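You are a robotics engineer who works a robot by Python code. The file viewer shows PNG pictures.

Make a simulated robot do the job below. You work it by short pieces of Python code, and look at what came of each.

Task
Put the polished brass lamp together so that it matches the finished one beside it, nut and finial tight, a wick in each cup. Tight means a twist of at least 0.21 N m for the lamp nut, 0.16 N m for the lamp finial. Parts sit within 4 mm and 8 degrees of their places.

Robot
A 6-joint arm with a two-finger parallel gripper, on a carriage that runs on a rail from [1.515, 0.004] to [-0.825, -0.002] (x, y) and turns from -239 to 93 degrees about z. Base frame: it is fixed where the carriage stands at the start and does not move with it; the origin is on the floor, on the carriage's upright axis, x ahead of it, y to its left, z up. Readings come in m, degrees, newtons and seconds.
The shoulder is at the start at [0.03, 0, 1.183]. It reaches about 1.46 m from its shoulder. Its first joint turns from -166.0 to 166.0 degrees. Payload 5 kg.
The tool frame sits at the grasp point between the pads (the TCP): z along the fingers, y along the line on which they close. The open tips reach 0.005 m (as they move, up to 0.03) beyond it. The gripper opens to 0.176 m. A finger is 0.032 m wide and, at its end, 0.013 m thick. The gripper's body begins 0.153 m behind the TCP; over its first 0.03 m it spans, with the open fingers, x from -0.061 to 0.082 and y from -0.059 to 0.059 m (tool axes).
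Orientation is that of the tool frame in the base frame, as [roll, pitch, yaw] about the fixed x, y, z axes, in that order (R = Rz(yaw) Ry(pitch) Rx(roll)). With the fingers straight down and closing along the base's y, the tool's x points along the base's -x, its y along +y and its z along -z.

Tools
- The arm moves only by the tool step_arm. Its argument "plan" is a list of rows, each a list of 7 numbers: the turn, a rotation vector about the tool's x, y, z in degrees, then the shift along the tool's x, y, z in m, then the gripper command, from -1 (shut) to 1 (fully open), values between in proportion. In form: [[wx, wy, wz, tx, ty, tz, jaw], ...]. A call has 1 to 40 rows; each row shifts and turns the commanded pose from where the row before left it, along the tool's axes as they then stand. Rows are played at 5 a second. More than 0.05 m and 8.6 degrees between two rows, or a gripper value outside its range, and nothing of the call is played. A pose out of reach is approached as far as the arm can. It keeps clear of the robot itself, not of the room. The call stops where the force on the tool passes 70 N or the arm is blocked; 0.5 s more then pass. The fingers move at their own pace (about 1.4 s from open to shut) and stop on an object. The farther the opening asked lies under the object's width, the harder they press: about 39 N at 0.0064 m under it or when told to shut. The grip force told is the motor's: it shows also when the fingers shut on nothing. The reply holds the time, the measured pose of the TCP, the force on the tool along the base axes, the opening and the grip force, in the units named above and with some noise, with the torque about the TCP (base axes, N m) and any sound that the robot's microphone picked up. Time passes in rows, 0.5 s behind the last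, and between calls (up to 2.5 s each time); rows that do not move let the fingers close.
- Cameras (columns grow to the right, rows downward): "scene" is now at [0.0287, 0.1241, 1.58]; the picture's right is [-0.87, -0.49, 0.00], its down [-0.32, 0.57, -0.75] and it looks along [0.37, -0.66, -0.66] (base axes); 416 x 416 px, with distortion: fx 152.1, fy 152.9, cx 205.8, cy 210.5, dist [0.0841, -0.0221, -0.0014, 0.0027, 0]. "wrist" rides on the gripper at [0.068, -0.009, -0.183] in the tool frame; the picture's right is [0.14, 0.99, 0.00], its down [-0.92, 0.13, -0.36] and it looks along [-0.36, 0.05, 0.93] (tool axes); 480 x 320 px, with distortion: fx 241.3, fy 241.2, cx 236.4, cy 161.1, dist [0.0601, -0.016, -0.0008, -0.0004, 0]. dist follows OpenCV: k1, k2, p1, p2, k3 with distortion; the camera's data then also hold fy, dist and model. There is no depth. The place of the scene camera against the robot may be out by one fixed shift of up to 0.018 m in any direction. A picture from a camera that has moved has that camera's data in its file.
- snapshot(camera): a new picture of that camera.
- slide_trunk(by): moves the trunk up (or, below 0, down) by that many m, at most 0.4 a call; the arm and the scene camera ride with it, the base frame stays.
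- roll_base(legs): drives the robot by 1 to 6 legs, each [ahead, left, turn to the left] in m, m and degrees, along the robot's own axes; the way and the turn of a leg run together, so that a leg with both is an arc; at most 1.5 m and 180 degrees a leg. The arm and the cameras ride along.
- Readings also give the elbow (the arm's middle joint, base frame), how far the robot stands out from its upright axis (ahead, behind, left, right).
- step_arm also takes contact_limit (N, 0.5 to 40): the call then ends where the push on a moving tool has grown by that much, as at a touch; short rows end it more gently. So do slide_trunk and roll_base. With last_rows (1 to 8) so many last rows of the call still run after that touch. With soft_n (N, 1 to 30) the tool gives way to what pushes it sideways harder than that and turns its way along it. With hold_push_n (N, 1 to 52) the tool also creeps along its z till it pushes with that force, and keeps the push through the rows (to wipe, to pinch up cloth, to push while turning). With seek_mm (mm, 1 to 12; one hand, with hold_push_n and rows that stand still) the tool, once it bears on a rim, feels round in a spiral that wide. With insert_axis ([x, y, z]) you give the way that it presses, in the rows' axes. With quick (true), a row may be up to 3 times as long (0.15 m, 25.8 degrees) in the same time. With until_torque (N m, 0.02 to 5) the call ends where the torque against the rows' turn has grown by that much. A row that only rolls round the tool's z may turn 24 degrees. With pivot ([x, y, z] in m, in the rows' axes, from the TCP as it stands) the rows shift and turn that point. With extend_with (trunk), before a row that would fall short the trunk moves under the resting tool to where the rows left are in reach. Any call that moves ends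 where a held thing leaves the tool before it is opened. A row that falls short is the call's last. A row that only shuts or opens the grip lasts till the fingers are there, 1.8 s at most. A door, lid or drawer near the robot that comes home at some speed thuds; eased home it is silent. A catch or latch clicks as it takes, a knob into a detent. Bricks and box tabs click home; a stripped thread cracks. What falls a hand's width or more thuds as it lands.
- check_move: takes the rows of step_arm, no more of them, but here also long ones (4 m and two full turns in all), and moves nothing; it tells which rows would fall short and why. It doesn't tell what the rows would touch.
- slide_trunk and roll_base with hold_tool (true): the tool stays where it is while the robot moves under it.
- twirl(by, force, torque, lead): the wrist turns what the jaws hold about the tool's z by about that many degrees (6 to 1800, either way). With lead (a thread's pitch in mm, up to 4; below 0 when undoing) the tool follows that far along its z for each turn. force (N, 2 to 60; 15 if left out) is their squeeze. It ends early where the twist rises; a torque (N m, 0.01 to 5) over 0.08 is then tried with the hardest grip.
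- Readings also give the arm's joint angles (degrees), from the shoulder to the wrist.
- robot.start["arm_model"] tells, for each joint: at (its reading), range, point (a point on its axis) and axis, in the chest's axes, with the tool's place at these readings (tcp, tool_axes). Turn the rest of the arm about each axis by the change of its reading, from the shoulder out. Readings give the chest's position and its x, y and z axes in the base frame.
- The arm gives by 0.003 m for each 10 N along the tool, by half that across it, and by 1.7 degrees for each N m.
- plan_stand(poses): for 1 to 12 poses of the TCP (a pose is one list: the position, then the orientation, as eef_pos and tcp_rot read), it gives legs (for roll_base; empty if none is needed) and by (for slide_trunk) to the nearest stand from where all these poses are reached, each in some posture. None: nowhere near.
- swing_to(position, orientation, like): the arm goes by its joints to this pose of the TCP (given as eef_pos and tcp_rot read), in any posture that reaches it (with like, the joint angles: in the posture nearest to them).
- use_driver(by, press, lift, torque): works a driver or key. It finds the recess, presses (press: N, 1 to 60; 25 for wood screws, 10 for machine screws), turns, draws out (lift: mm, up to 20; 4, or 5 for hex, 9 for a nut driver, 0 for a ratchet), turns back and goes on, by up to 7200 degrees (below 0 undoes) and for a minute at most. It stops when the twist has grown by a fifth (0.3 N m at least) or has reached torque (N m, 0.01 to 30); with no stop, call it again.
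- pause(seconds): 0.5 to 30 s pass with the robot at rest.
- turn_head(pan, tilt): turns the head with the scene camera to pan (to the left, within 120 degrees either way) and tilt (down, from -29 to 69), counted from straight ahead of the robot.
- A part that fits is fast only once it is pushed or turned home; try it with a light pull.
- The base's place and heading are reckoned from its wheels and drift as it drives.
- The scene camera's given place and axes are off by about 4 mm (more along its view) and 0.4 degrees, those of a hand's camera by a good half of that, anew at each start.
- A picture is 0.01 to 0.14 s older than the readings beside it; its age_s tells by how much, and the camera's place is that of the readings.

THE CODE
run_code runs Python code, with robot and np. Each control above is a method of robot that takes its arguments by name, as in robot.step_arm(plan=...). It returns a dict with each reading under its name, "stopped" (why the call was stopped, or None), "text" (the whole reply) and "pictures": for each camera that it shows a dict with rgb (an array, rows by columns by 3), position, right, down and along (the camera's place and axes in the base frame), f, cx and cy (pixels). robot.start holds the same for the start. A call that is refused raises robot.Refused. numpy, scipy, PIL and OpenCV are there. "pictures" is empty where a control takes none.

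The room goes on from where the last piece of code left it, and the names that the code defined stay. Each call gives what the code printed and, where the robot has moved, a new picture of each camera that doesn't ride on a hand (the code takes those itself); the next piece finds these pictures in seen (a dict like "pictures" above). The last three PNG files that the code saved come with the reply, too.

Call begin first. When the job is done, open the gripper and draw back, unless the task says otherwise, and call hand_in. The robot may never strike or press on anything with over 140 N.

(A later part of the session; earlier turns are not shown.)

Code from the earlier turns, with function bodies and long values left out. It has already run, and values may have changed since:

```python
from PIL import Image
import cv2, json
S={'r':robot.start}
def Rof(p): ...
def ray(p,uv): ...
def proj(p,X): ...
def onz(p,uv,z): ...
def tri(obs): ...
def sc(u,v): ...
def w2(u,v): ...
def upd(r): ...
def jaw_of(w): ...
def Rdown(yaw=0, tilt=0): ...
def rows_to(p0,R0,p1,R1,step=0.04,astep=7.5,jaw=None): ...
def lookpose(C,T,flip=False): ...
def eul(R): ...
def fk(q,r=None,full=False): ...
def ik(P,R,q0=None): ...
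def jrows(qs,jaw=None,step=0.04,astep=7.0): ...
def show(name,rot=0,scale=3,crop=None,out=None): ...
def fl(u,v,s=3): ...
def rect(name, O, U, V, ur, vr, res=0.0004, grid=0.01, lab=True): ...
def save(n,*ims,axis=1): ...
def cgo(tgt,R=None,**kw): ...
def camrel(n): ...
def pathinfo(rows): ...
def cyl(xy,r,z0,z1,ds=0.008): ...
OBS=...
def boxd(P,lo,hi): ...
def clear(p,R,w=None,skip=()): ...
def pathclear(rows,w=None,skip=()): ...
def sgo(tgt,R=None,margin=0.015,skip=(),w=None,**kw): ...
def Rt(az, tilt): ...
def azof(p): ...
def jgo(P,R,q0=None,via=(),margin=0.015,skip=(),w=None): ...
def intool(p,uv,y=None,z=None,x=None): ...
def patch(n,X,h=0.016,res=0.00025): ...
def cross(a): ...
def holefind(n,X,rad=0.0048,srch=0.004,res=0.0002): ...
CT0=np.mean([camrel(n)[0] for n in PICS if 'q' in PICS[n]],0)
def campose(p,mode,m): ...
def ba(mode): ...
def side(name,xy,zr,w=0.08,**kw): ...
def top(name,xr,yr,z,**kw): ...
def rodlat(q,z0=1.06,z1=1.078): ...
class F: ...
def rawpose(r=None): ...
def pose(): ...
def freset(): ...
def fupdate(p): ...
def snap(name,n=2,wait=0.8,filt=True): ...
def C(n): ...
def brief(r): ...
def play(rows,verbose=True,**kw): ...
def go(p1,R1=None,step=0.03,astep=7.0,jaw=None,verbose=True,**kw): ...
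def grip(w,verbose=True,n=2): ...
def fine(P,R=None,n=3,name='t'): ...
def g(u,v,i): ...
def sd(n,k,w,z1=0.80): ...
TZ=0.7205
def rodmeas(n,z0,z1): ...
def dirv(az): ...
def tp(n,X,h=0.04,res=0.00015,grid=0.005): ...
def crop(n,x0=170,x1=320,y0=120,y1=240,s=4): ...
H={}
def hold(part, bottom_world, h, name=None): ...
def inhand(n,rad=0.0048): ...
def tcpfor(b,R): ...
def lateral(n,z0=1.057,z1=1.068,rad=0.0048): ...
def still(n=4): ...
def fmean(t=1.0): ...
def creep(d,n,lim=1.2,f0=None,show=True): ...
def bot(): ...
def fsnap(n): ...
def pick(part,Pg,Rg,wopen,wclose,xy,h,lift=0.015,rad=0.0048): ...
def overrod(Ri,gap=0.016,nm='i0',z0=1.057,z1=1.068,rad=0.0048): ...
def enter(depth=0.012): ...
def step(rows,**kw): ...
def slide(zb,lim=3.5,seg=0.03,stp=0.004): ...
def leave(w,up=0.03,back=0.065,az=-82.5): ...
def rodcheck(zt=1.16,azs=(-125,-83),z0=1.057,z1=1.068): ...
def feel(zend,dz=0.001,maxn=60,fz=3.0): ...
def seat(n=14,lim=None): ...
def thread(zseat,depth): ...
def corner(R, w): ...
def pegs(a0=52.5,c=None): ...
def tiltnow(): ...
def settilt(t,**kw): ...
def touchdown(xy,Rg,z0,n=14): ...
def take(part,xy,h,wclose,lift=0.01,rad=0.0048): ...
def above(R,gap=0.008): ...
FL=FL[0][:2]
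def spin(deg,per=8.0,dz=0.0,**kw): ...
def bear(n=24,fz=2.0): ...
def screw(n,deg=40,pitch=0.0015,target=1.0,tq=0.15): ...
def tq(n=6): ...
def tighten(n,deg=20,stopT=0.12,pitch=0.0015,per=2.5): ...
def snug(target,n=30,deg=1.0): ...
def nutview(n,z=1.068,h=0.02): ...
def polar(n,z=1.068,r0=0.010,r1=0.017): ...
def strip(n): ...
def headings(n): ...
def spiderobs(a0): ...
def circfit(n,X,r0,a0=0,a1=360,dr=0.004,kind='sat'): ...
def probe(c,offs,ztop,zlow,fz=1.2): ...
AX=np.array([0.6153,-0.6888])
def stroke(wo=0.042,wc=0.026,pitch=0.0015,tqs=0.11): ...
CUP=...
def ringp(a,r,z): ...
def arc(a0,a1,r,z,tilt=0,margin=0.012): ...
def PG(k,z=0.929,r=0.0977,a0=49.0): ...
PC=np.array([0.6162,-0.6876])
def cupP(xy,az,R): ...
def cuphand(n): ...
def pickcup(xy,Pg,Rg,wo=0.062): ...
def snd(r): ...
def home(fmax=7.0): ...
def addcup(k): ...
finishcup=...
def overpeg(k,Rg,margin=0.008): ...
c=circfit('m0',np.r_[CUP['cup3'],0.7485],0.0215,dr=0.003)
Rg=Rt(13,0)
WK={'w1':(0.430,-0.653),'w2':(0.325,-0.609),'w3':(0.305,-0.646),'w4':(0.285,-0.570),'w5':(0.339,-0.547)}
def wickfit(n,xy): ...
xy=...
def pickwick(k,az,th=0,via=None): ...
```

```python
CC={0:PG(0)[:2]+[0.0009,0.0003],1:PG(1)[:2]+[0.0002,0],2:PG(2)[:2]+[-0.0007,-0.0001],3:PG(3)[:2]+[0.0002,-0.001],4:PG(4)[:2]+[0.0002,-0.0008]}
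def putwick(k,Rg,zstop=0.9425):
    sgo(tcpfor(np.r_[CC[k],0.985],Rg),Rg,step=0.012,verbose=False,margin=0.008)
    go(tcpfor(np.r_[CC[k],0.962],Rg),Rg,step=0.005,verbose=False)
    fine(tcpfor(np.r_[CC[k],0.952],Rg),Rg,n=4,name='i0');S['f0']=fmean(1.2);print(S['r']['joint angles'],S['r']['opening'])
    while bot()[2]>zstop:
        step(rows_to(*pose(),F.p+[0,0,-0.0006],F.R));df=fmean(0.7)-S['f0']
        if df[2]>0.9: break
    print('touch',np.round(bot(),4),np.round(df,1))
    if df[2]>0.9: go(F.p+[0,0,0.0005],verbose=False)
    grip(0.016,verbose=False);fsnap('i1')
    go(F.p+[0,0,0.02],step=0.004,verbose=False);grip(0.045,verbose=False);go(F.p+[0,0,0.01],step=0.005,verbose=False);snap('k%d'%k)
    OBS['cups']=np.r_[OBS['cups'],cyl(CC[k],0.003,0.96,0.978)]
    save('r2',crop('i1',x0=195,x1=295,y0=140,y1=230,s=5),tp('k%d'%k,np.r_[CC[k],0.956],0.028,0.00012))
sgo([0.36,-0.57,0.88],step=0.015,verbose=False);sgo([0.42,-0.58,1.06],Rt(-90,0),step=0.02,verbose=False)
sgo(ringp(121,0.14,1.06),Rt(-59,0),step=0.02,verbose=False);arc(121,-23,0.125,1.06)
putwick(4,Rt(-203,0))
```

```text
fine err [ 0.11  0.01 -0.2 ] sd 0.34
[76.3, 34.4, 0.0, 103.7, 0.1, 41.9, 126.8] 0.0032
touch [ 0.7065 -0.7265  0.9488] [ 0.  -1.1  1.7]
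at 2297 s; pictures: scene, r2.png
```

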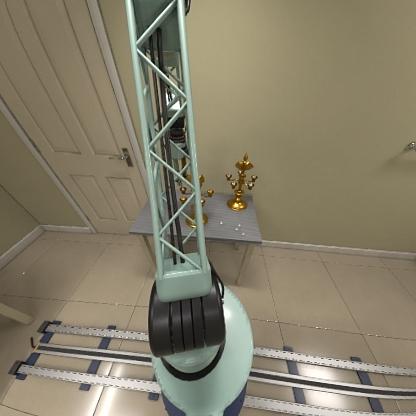

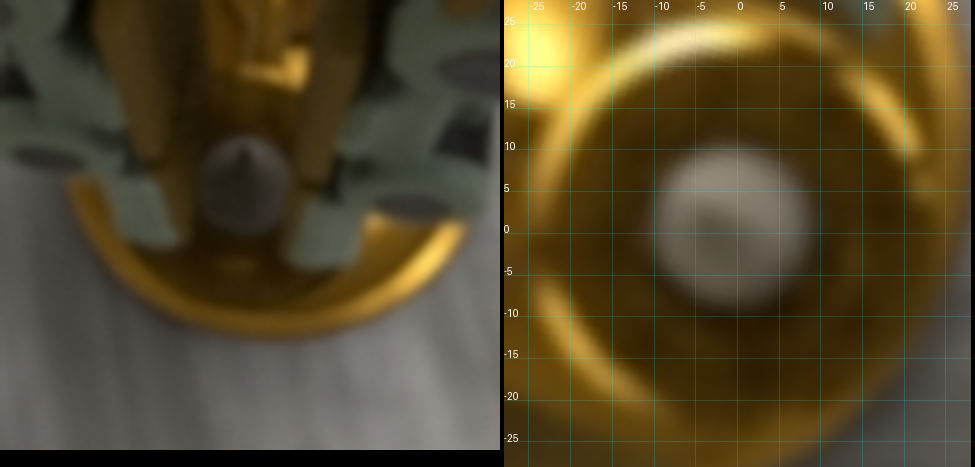

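```python
sgo(ringp(-23,0.125,1.06),verbose=False,margin=0.008);arc(-23,121,0.13,1.06)
sgo([0.42,-0.58,1.05],Rt(-90,0),verbose=False);sgo([0.30,-0.575,0.92],Rt(-110,0),verbose=False)
WK['w4']=np.array([0.2846,-0.5701]);pickwick('w4',-112);assert 0.002<S['r']['opening']<0.006
sgo([0.31,-0.57,0.88],step=0.015,verbose=False);sgo([0.42,-0.58,1.06],Rt(-90,0),step=0.02,verbose=False)
sgo(ringp(121,0.14,1.06),Rt(-59,0),step=0.02,verbose=False);arc(121,49,0.125,1.06)
putwick(0,Rt(-131,0));im0=np.array(Image.open('r2.png'))
sgo(ringp(49,0.125,1.06),verbose=False,margin=0.008);arc(49,121,0.13,1.06)
sgo([0.42,-0.58,1.05],Rt(-90,0),verbose=False);sgo([0.33,-0.605,0.92],Rt(-107,0),verbose=False)
pickwick('w2',-107);assert 0.002<S['r']['opening']<0.006
sgo([0.34,-0.60,0.88],step=0.015,verbose=False);sgo([0.42,-0.58,1.06],Rt(-90,0),step=0.02,verbose=False)
sgo(ringp(121,0.14,1.06),Rt(-59,0),step=0.02,verbose=False)
putwick(1,Rt(-59,0));save('r2',im0,np.array(Image.open('r2.png')),axis=0)
```

```text
fine err [-0.49  0.18  0.51] sd 0.46
w4 seen off [-0.2 -0.6] [113.1, 44.2, 0.0, 124.7, -0.5, 11.1, -0.6]
fine err [0.19 0.02 0.08] sd 0.34
t 2320.5 est [ 0.2847 -0.5704  0.7676] pos [0.2849, -0.571, 0.7671] rot [-179.9, 0.0, 67.9] F [0.02, -0.16, 0.19] open 0.0032 gf 33.7 stop None
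t 2324.4 est [ 0.2844 -0.57    0.7974] pos [0.2846, -0.5699, 0.7974] rot [-179.9, 0.0, 67.9] F [0.12, 0.39, -0.15] open 0.0032 gf 33.8 stop None
fine err [0.18 0.13 0.02] sd 0.34
[76.2, 27.1, 0.0, 119.3, 0.8, 33.5, 54.0] 0.0032
touch [ 0.6815 -0.6134  0.9478] [0.1 0.3 1.8]
fine err [-0.51  0.75 -0.05] sd 0.38
w2 seen off [-0.2  0. ] [108.5, 44.9, 0.0, 121.7, 0.4, 13.5, -1.8]
fine err [-0.03 -0.17 -0.04] sd 0.33
t 2377.8 est [ 0.3253 -0.6098  0.7675] pos [0.3253, -0.6107, 0.7675] rot [-179.8, 0.0, 72.8] F [-0.1, 0.02, 0.03] open 0.0033 gf 33.5 stop None
t 2381.7 est [ 0.325  -0.61    0.7974] pos [0.3236, -0.6094, 0.7973] rot [-179.8, 0.1, 72.8] F [-0.07, 0.09, -0.12] open 0.0033 gf 33.5 stop None
fine err [0.02 0.03 0.11] sd 0.34
[86.4, 25.7, 0.0, 122.3, -0.2, 32.4, -26.6] 0.0033
touch [ 0.5661 -0.6037  0.9485] [-0.3 -0.5  3. ]
at 2409 s; pictures: scene, r1.png, r2.png
```

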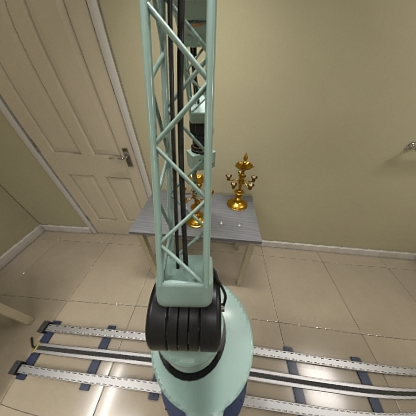

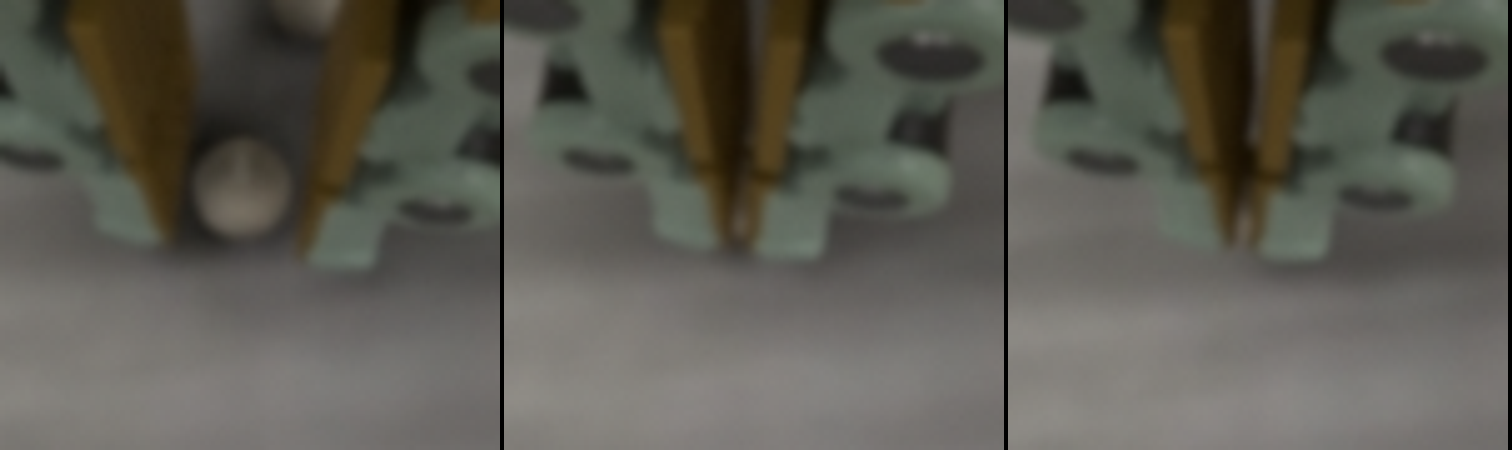

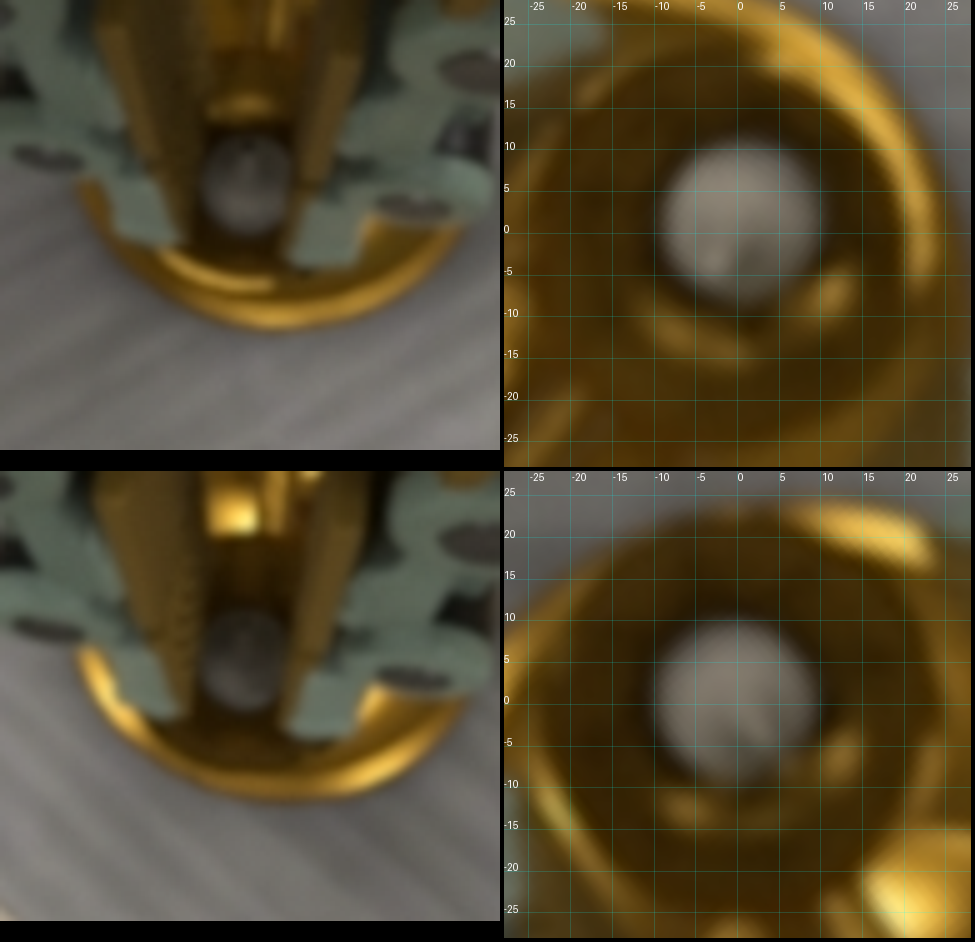

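```python
sgo(ringp(121,0.13,1.06),verbose=False,margin=0.008)
sgo([0.42,-0.60,1.05],Rt(-80,0),verbose=False);sgo([0.31,-0.64,0.92],Rt(-90,0),verbose=False)
WK['w3']=np.array([0.3042,-0.648]);pickwick('w3',-90);assert 0.002<S['r']['opening']<0.006
sgo([0.32,-0.64,0.88],step=0.015,verbose=False);sgo([0.40,-0.66,1.06],Rt(-70,0),step=0.02,verbose=False)
sgo([0.44,-0.69,1.06],Rt(-30,0),astep=5,verbose=False);sgo(ringp(193,0.135,1.06),Rt(13,0),astep=5,verbose=False);arc(193,260,0.12,1.06)
putwick(3,Rt(80,0))
sgo(ringp(260,0.12,1.06),verbose=False,margin=0.008);arc(260,193,0.125,1.06)
sgo([0.40,-0.65,1.05],Rt(-30,0),verbose=False)
Rg=Rt(-30,8);Pg=np.r_[WK['w1'],0.7385]-Rg@np.array([0,0,0.029])
print(clear(Pg,Rg,0.022),clear(Pg+[0,0,0.05],Rg,0.022),ik(Pg,Rg),ik(np.r_[CC[2],1.0],Rt(13,8)))
```

```text
fine err [-0.07  0.19 -0.2 ] sd 0.38
w3 seen off [0.2 0. ] [109.2, 46.4, 0.0, 116.0, 0.3, 17.6, -19.0]
fine err [0.14 0.26 0.05] sd 0.33
t 2427.2 est [ 0.3044 -0.6477  0.7675] pos [0.3045, -0.6474, 0.7676] rot [179.8, 0.0, 90.0] F [-0.11, 0.27, 0.09] open 0.0036 gf 33.8 stop None
t 2431.1 est [ 0.3047 -0.6475  0.7975] pos [0.3046, -0.6472, 0.7968] rot [179.8, 0.0, 90.0] F [-0.2, -0.1, 0.28] open 0.0036 gf 33.6 stop None
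fine err [ 0.05  0.16 -0.  ] sd 0.34
[84.3, 37.1, 0.0, 97.8, 0.0, 45.2, -164.0] 0.0036
touch [ 0.6079 -0.7858  0.9472] [ 0.3 -0.3  2.2]
{'rod': (0.135, 0.159), 'base': (0.183, 0.075), 'lamp': (0.08, 0.084), 'wall': (0.303, 0.315), 'stack': (0.083, 0.123), 'spider': (0.055, 0.089), 'cups': (0.043, 0.08)} {'rod': (0.135, 0.159), 'base': (0.226, 0.09), 'lamp': (0.081, 0.082), 'wall': (0.303, 0.315), 'stack': (0.076, 0.123), 'spider': (0.067, 0.083), 'cups': (0.046, 0.074)} (array([ 102.5,   47.4,    0. ,  120.8,   39.5,   12. , -110.9]), np.float64(0.0)) (array([  94.3,   32.6,    0. ,  107.8,   11.4,   42.4, -115.5]), np.float64(0.0))
at 2472 s; pictures: scene, r1.png, r2.png
```

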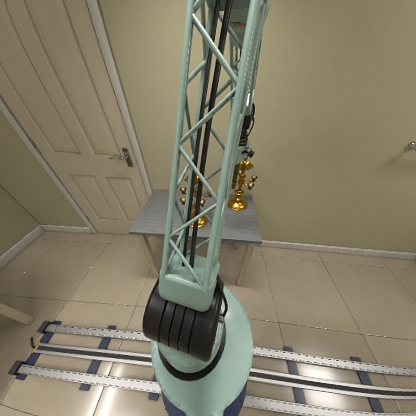

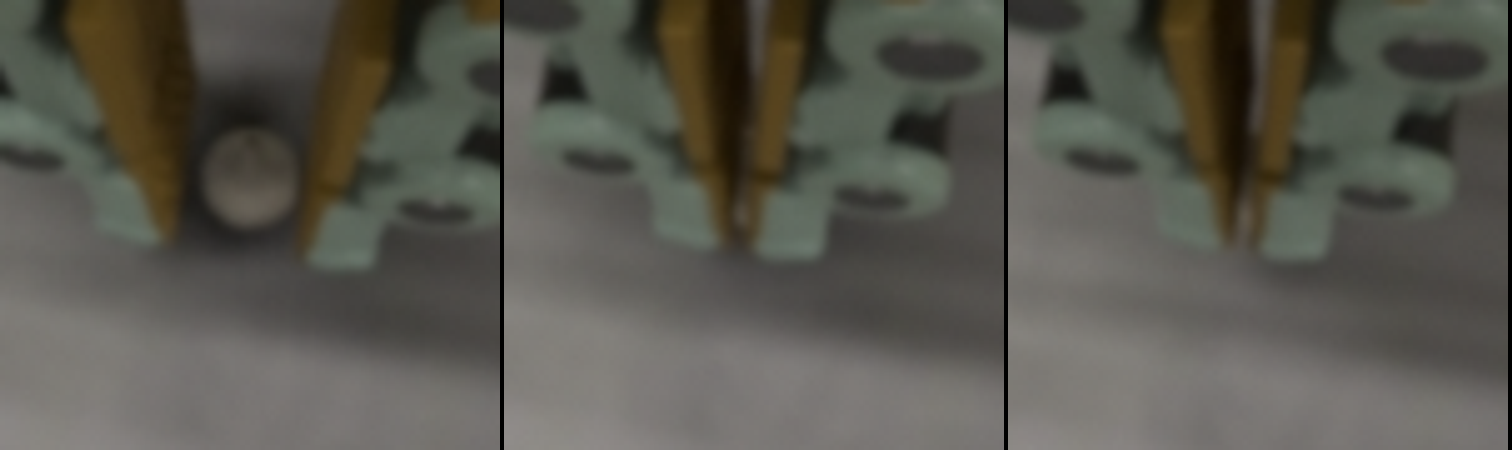

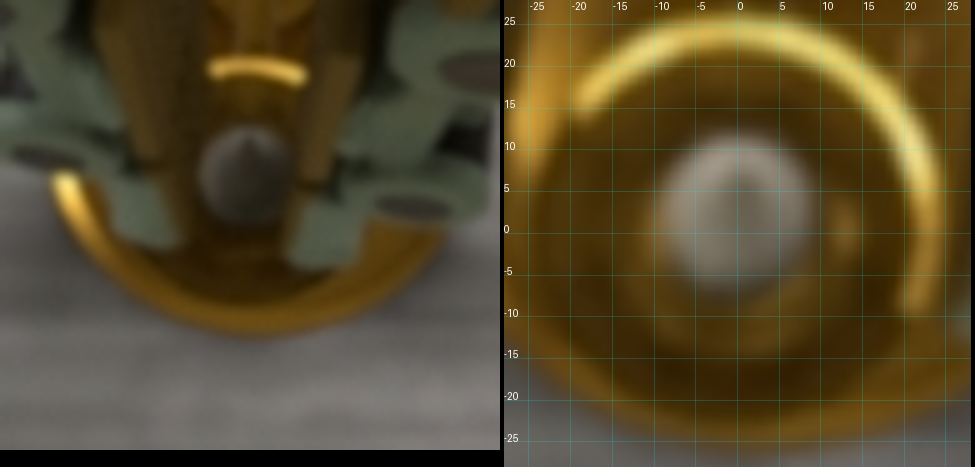

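```python
print('w3 in p0',(wickfit('p0',WK['w3'])[:2]-(C('p0')['tcp'][0][:2]))*1000)
sgo([0.40,-0.64,0.95],Rt(-30,8),astep=2,step=0.02,verbose=False)
WK['w1']=np.array([0.4317,-0.6582]);pickwick('w1',-30,8);assert 0.002<S['r']['opening']<0.006
X=wickfit('p0',WK['w1']);p_,R_=C('p0')['tcp'];bnew=R_.T@(np.r_[X[:2],TZ]-p_);print(H['b'],bnew);H['b'][[0,2]]=bnew[[0,2]]
sgo([0.41,-0.645,0.88],step=0.015,verbose=False);sgo([0.42,-0.66,1.06],Rt(-20,8),step=0.02,verbose=False)
sgo(ringp(193,0.135,1.06),Rt(13,8),astep=5,verbose=False)
putwick(2,Rt(13,8))
```

```text
w3 in p0 [-0.2374 -1.4584]
fine err [-0.33  0.24  0.16] sd 0.38
w1 seen off [-0.2  0. ] [102.7, 45.3, 0.0, 121.1, 36.4, 13.4, -108.0]
fine err [ 0.01 -0.01 -0.17] sd 0.33
t 2486.7 est [ 0.4281 -0.6562  0.767 ] pos [0.4286, -0.6568, 0.7673] rot [179.8, 8.0, 150.0] F [0.0, -0.17, -0.23] open 0.0037 gf 33.4 stop None
t 2490.8 est [ 0.4284 -0.6565  0.7971] pos [0.4289, -0.6575, 0.7964] rot [179.8, 8.0, 150.0] F [-0.2, 0.06, -0.23] open 0.0037 gf 33.4 stop None
[0.0025 0.     0.0467] [ 0.0042 -0.0001  0.0464]
fine err [ 0.12 -0.32  0.07] sd 0.34
[94.4, 32.9, 0.0, 107.4, 11.2, 42.6, -115.7] 0.0037
touch [ 0.5204 -0.71    0.9479] [-0.7 -0.4  2.9]
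at 2519 s; pictures: scene, r1.png, r2.png
```

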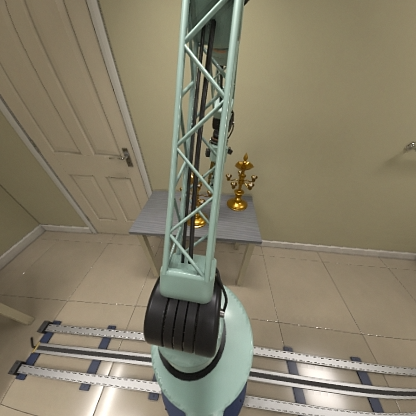

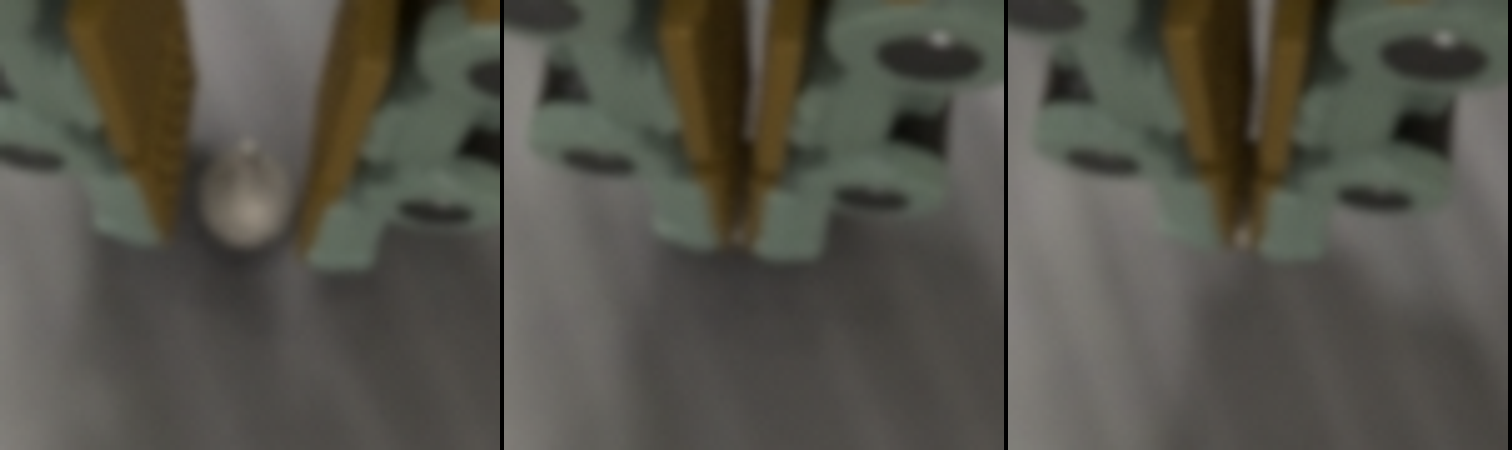

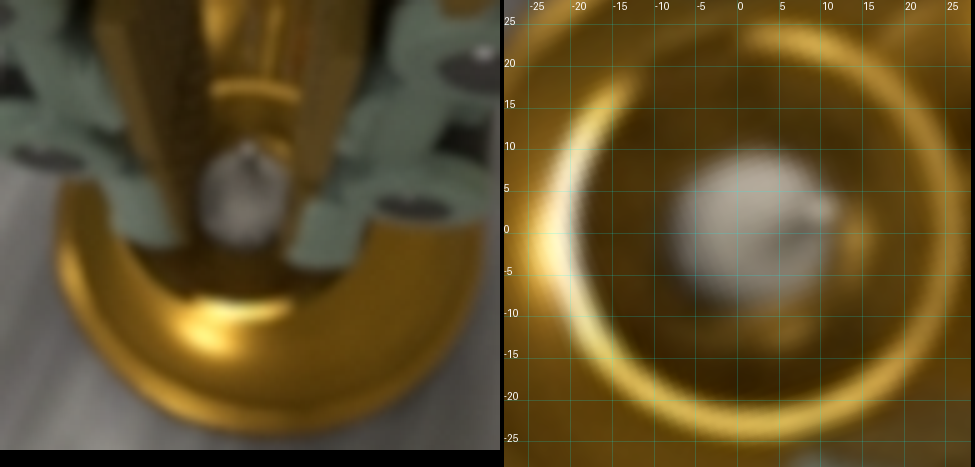

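```python
sgo(ringp(193,0.13,1.06),Rt(13,0),verbose=False,margin=0.008,astep=3);sgo(ringp(193,0.13,1.19),verbose=False,margin=0.008);grip(0.176,verbose=False)
def camover(xy,az,z):
    R=Rt(az,0);return np.r_[xy,z]-R@CT0*[1,1,0],R
for k,az in [(3,75),(2,13),(1,-59),(0,-131),(4,-203)]:
    P,R=camover(CC[k],az,1.125)
    sgo([P[0],P[1],1.19],R,verbose=False,margin=0.008);sgo(P+[0,0,0.004],R,verbose=False,margin=0.008);fine(P,R,n=2,name='z%d'%k);snap('z%d'%k,n=4,wait=0)
    sgo([P[0],P[1],1.19],R,verbose=False,margin=0.008)
save('r1',*[tp('z%d'%k,np.r_[CC[k],0.96],0.028,0.00018) for k in range(5)])
```

```text
fine err [ 0.23 -0.25 -0.08] sd 0.45
fine err [ 0.06 -0.18  0.06] sd 0.44
fine err [0.27 0.27 0.05] sd 0.44
fine err [ 0.01 -0.24  0.18] sd 0.44
fine err [ 0.4  -0.51 -0.02] sd 0.44
at 2557 s; pictures: scene, r1.png
```

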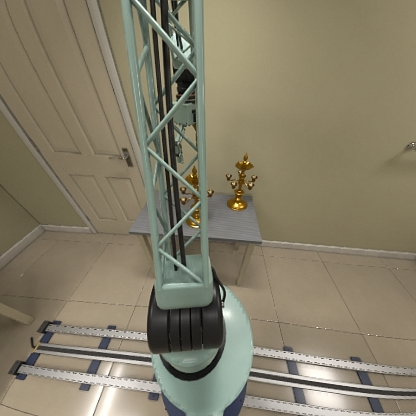

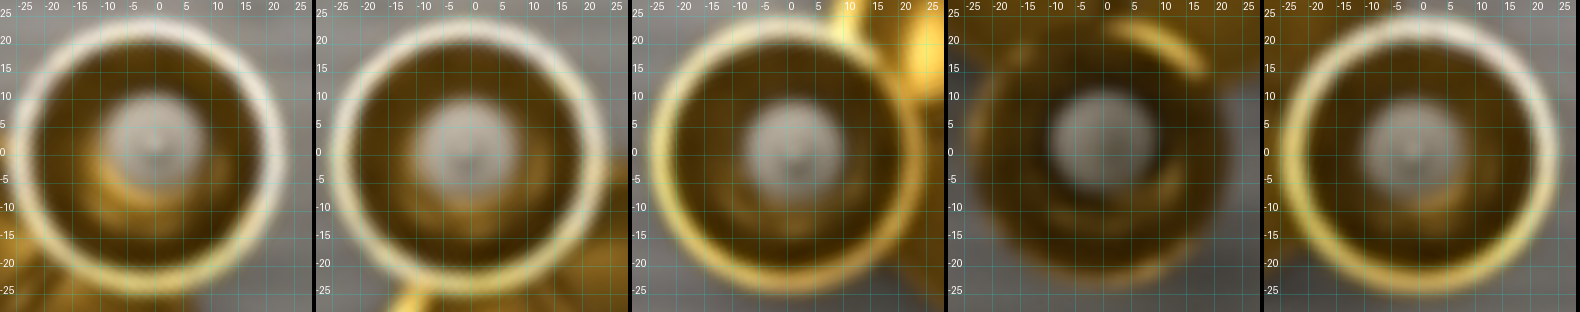

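```python
def recentre(k,az,at,shift):
    Rg=Rt(az,0);xy=CC[k]+np.array(at)/1000;grip(0.02,verbose=False)
    sgo(np.r_[xy,1.04],Rg,step=0.012,verbose=False,margin=0.008)
    fine(np.r_[xy,1.012],Rg,n=3,name='t')
    r=go(np.r_[xy,1.0],Rg,step=0.004,contact_limit=2.5,verbose=False);assert not r['stopped']
    fine(np.r_[xy,0.9955],Rg,n=3,name='p0');hold('wick',np.r_[xy,0.9483],0.0285)
    grip(0.012,verbose=False);grip(0.001,n=4);assert 0.002<S['r']['opening']<0.006
    go(F.p+[0,0,0.004],step=0.002,verbose=False);go(F.p+np.r_[shift,0]/1000,step=0.001,verbose=False);S['f0']=fmean(1.2)
    while bot()[2]>0.944:
        step(rows_to(*pose(),F.p+[0,0,-0.0006],F.R));df=fmean(0.7)-S['f0']
        if df[2]>0.9: break
    print('touch',np.round(bot(),4),np.round(df,1))
    if df[2]>0.9: go(F.p+[0,0,0.0005],verbose=False)
    grip(0.016,verbose=False);go(F.p+[0,0,0.025],step=0.004,verbose=False)
def inspect(k,az):
    P,R=camover(CC[k],az,1.125);a=49+72*k
    sgo(ringp(a,0.125,1.06),verbose=False,margin=0.008);sgo(ringp(a,0.125,1.19),verbose=False,margin=0.008);grip(0.176,verbose=False)
    sgo([P[0],P[1],1.19],R,verbose=False,margin=0.008);sgo(P+[0,0,0.004],R,verbose=False,margin=0.008);fine(P,R,n=2,name='z%d'%k);snap('z%d'%k,n=4,wait=0)
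    sgo([P[0],P[1],1.19],R,verbose=False,margin=0.008)
sgo(ringp(49,0.125,1.19),Rt(-131,0),verbose=False,margin=0.008);grip(0.02,verbose=False);sgo(ringp(49,0.125,1.06),verbose=False,margin=0.008)
recentre(0,-131,(0,2.0),(-1.0,-2.0));inspect(0,-131)
sgo(np.r_[AX,1.20],Rt(-30,0),verbose=False,margin=0.008);sgo(ringp(262,0.125,1.20),Rt(80,0),verbose=False,margin=0.008);grip(0.02,verbose=False);sgo(ringp(262,0.125,1.06),verbose=False,margin=0.008)
recentre(3,80,(0,2.2),(-0.3,-2.2));inspect(3,75)
save('r1',*[tp('z%d'%k,np.r_[CC[k],0.96],0.028,0.00012) for k in (0,3)])
```

```text
fine err [ 0.26 -0.08  0.17] sd 0.38
fine err [-0.01 -0.04 -0.02] sd 0.32
t 2575.5 est [ 0.6812 -0.6116  0.9955] pos [0.6811, -0.6119, 0.9948] rot [-179.9, -0.1, 49.2] F [0.07, -0.07, -0.19] open 0.0038 gf 33.4 stop None
touch [ 0.6802 -0.6136  0.9469] [0.2 0.  2.4]
fine err [-0.33 -0.59  0.14] sd 0.44
fine err [-0.22  0.08 -0.02] sd 0.38
fine err [-0.2   0.08  0.25] sd 0.32
t 2623.3 est [ 0.6077 -0.7836  0.9957] pos [0.6074, -0.7838, 0.9959] rot [-179.7, -0.1, -99.7] F [-0.08, 0.01, 0.05] open 0.0036 gf 33.3 stop None
touch [ 0.6076 -0.7859  0.9475] [-0.2  0.1  2.7]
fine err [-0.04  0.13  0.13] sd 0.44
at 2647 s; pictures: scene, r1.png
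```

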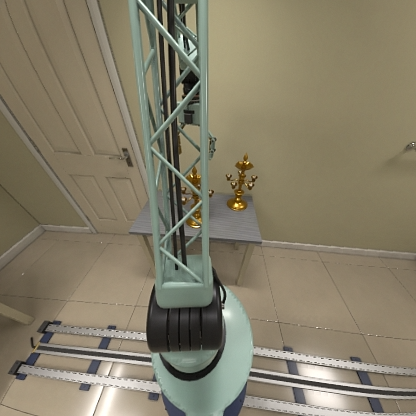

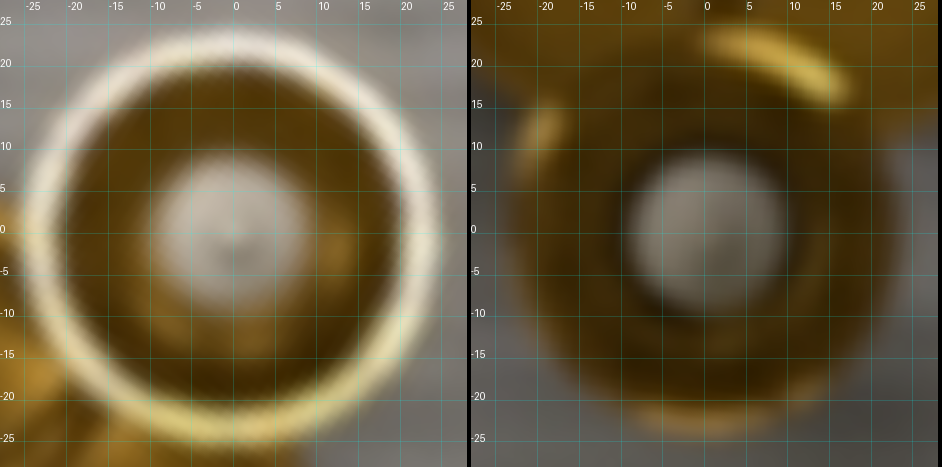

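```python
sgo([0.70,-0.68,1.20],Rt(-20,0),verbose=False,margin=0.008);sgo([0.80,-0.66,1.20],Rt(-68,0),verbose=False)
r=upd(robot.slide_trunk(by=0.2));freset();brief(r)
sgo([0.82,-0.66,1.21],Rt(-66,0),verbose=False);snap('t');settilt(45)
Pv,Rv2=lookpose([0.88,-0.50,1.10],[PC[0],PC[1],1.05]);print(Pv,clear(Pv,Rv2))
sgo([0.82,-0.62,1.14],Rt(-110,52),verbose=False)
sgo(Pv,Rv2,verbose=False);fine(Pv,Rv2,n=4,name='v3');snap('v3',n=5,wait=0)
Pv,Rv2=lookpose([0.93,-0.44,0.99],[PC[0],PC[1],0.94]);print(Pv,clear(Pv,Rv2))
sgo(Pv,Rv2,verbose=False);fine(Pv,Rv2,n=4,name='v4');snap('v4',n=5,wait=0)
save('r1',side('v4',PC,(0.72,1.16),0.135,res=0.00042),side('a2',FL,(0.72,1.16),0.135,res=0.00042))
save('r2',side('v3',PC,(1.02,1.16),0.04,res=0.00015,grid=0.005),side('a6',FL,(1.02,1.16),0.04,res=0.00015,grid=0.005),side('a4',FL,(1.02,1.16),0.04,res=0.00015,grid=0.005))
show('v4',2)
```

```text
t 2655.6 est [ 0.7998 -0.6587  1.3975] pos [0.7998, -0.6587, 1.3975] rot [179.9, 0.2, 112.0] F [0.1, 0.0, 0.1] open 0.1758 gf 0.0 stop None
[66.0, 27.5, 0.0, 139.6, 1.3, -31.9, -0.6]
[ 0.7213 -0.6127  1.0678] {'rod': (0.253, 0.121), 'base': (0.398, 0.281), 'lamp': (0.532, 0.371), 'wall': (0.432, 0.323), 'stack': (0.207, 0.058), 'spider': (0.239, 0.111), 'cups': (0.215, 0.083)}
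fine err [-0.09  0.17 -0.11] sd 0.34
[ 0.7764 -0.561   0.9634] {'rod': (0.306, 0.183), 'base': (0.37, 0.228), 'lamp': (0.576, 0.433), 'wall': (0.491, 0.376), 'stack': (0.243, 0.141), 'spider': (0.251, 0.099), 'cups': (0.228, 0.083)}
fine err [-0.23  0.31  0.06] sd 0.33
at 2676 s; pictures: scene, r1.png, r2.png, v4.png
```

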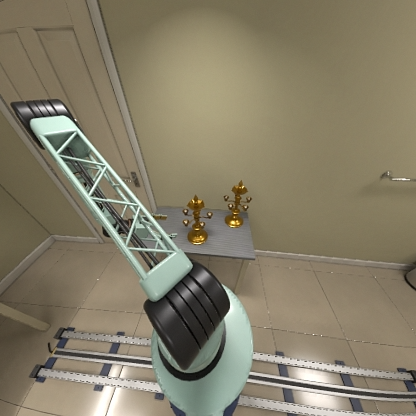

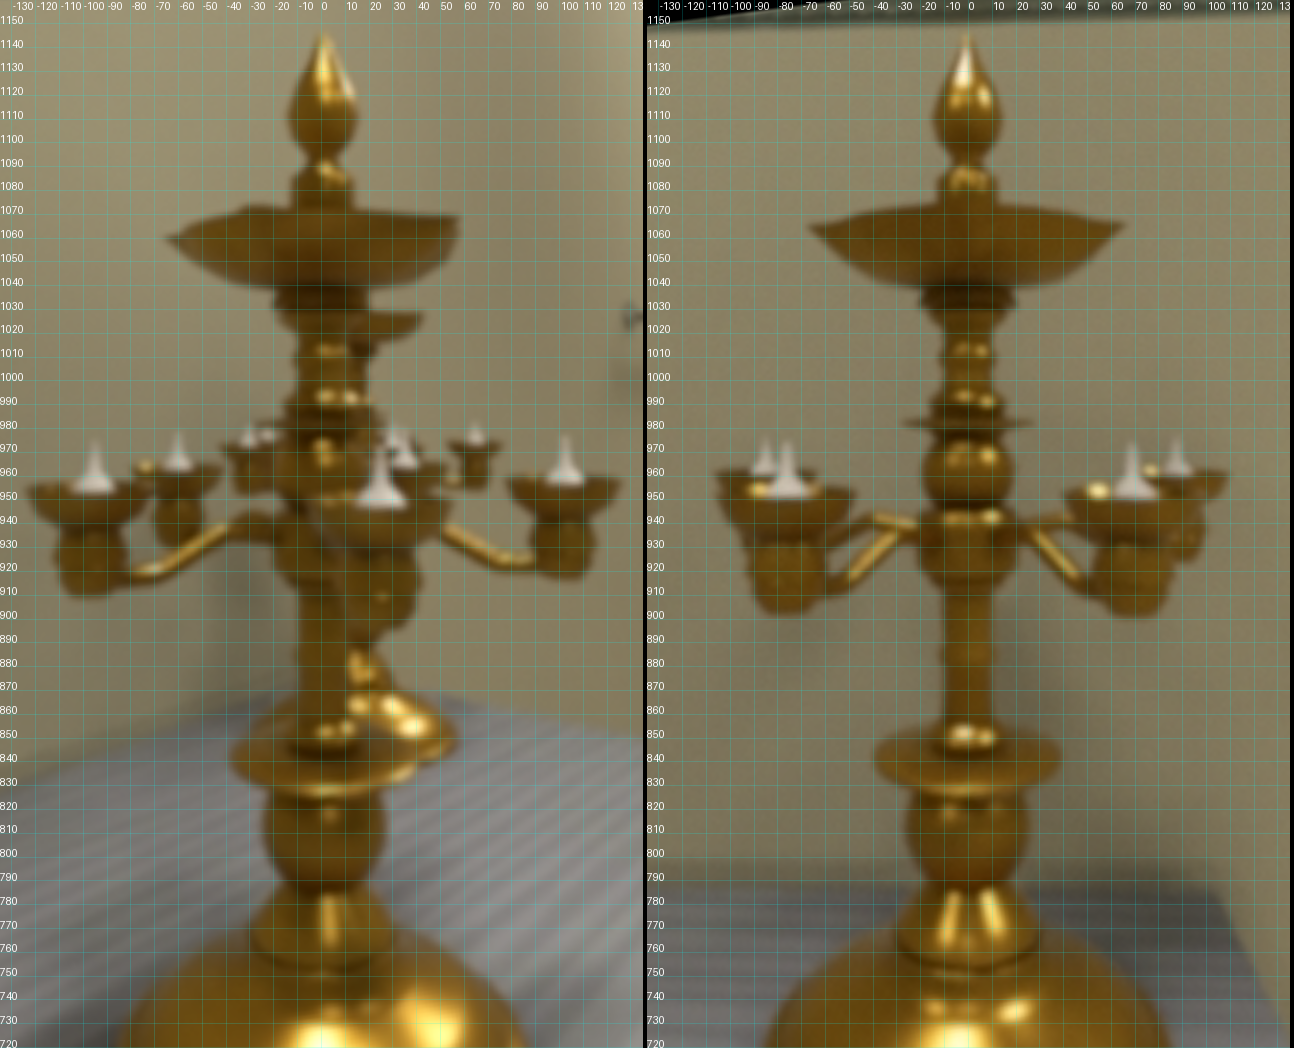

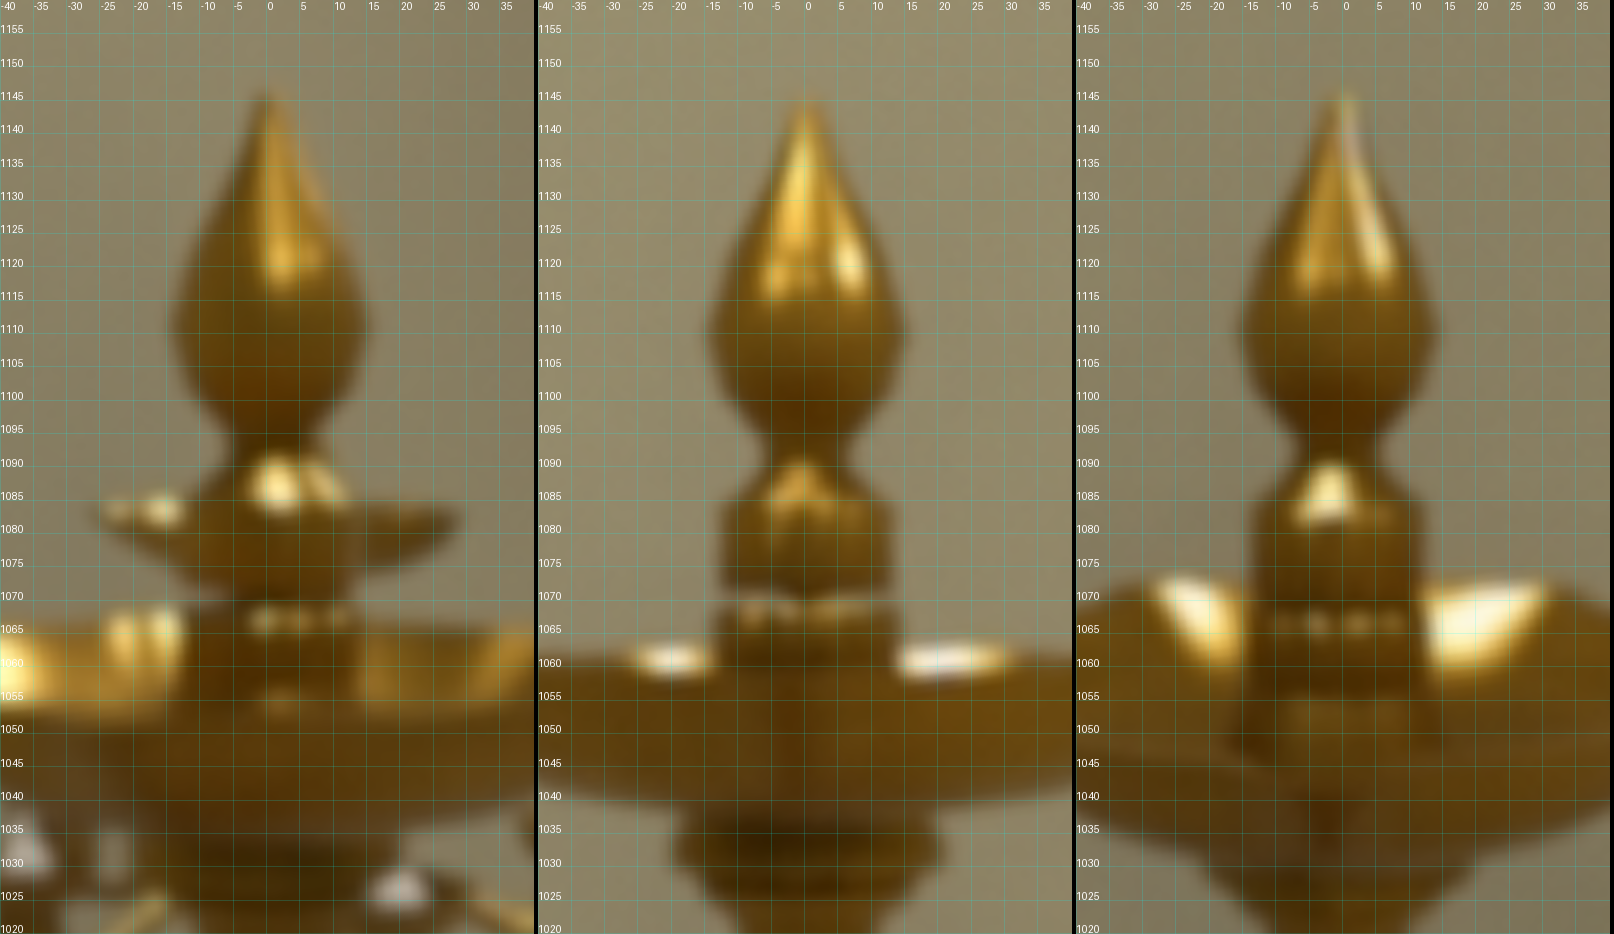

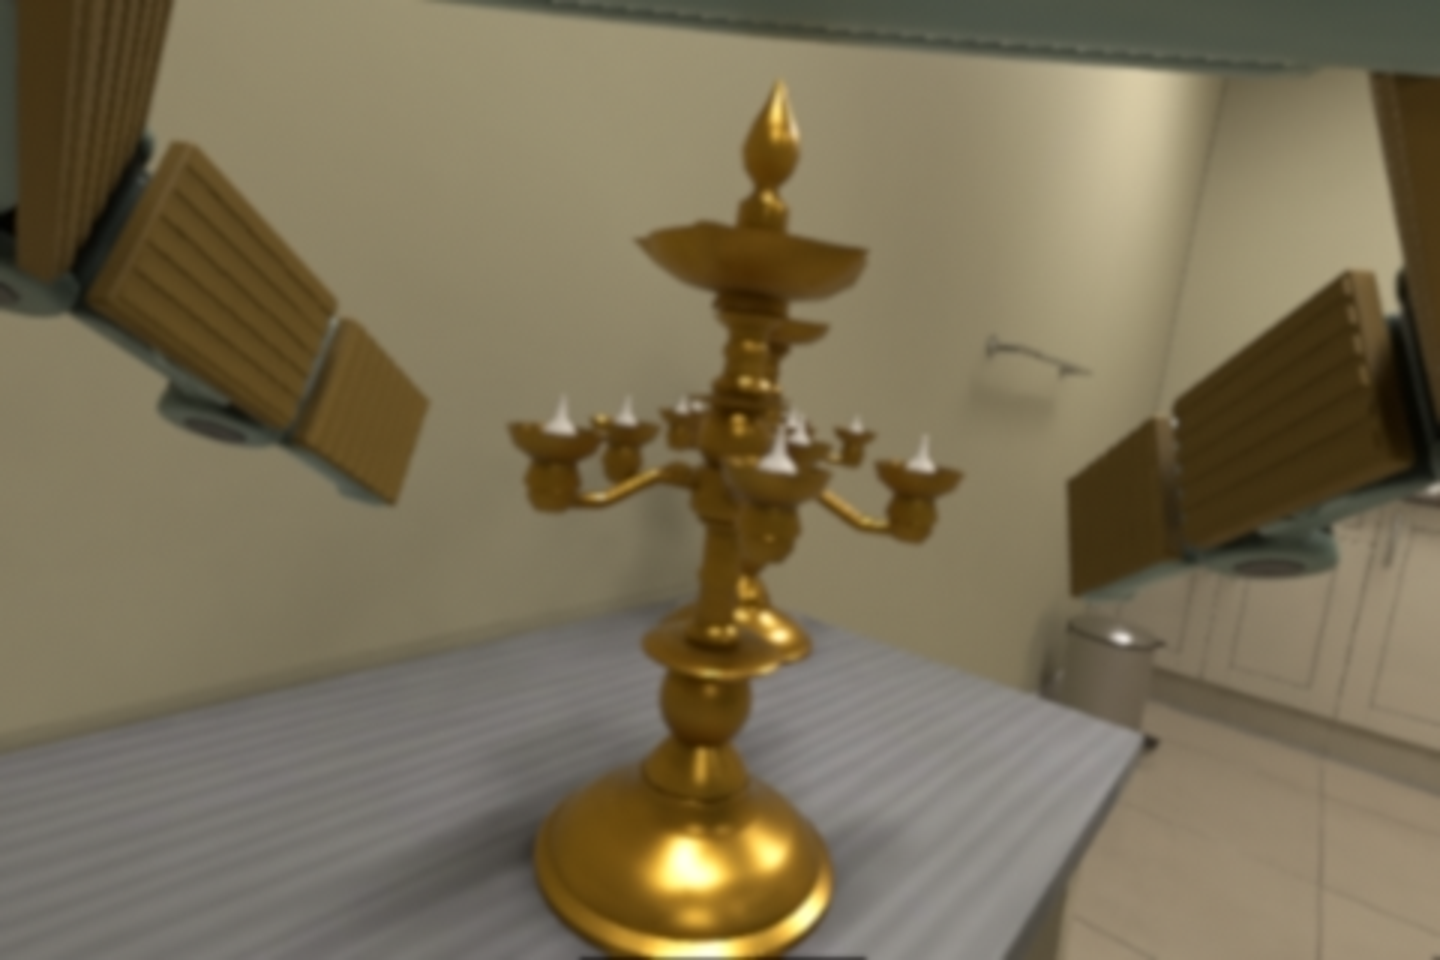

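```python
sgo([0.86,-0.60,1.10],Rt(-110,50),verbose=False);sgo([0.86,-0.62,1.28],Rt(-65,45),verbose=False);settilt(0)
sgo([0.46,-0.74,1.30],Rt(-90,0),verbose=False);snap('f0',n=4)
save('r1',top('f0',(0.16,0.78),(-1.04,-0.54),0.96,res=0.0005,grid=0.05))
sgo([0.85,-0.55,1.35],Rt(-60,0),verbose=False);r=upd(robot.pause(seconds=2));brief(r)
```

```text
[62.1, 26.7, 0.0, 106.1, 0.2, 47.3, -0.1]
t 2692.6 est [ 0.85 -0.55  1.35] pos [0.8498, -0.5499, 1.3509] rot [-180.0, 0.0, 119.8] F [-0.1, -0.06, 0.04] open 0.1758 gf 0.1 stop None
at 2693 s; pictures: scene, r1.png
```

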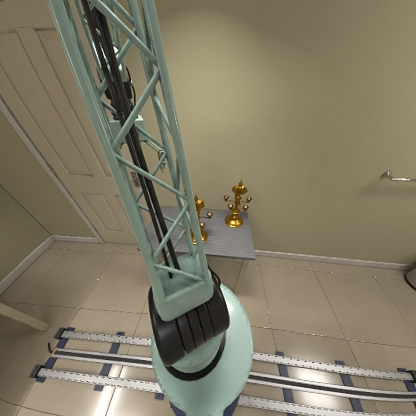

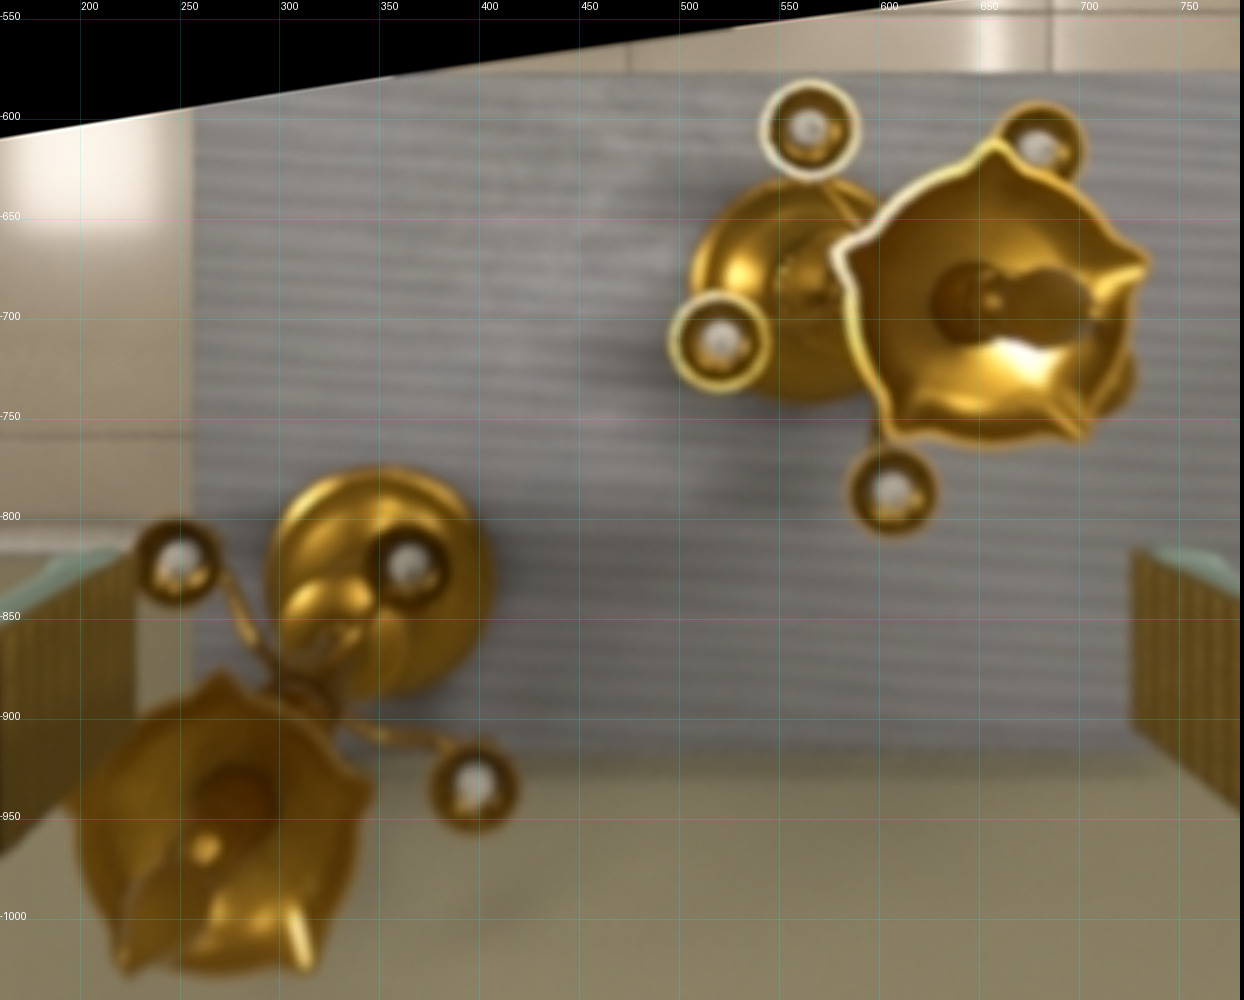

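```python
from PIL import Image
r = robot.pause(seconds=0.5)
print(r['text'])
for cam in ('scene','wrist'):
    s = robot.snapshot(camera=cam)
    im = Image.fromarray(np.asarray(s['pictures'][cam]['rgb']).astype('uint8'))
    im = im.resize((im.width*2, im.height*2), Image.LANCZOS)
    im.save(f'final_{cam}.png')
```

```text
time_s: 2693.1
eef_pos: [0.8498, -0.5499, 1.3509]
tcp_rot: [-180.0, 0.0, 119.8]
contact_force: [-0.7, 0.2, 0.7]
mean force: [-0.34, -0.17, 0.22]
wrist_torque: [-0.01, 0.02, -0.02]
opening: 0.1758
grip_force: 0.0
joint angles: [59.8, 18.2, 0.0, 110.5, -0.1, 51.3, 0.8]
elbow: [0.6488, -0.2077, 1.9425]
trunk travel left (down, up): [-0.308, 0.042]
robot x, y, heading: [0.4944, 0.0031, 0.5]
stands out: [1.25, 1.551, 0.29, 0.624]
chest position: [0.4953, 0.0011, 1.3397]
chest axes: [[1.0, 0.0057, 0.0], [-0.0057, 1.0, 0.0], [0.0, 0.0, 1.0]]
head pan, tilt: [-85.0, 40.9]
at 2693 s; pictures: scene, final_scene.png, final_wrist.png
```

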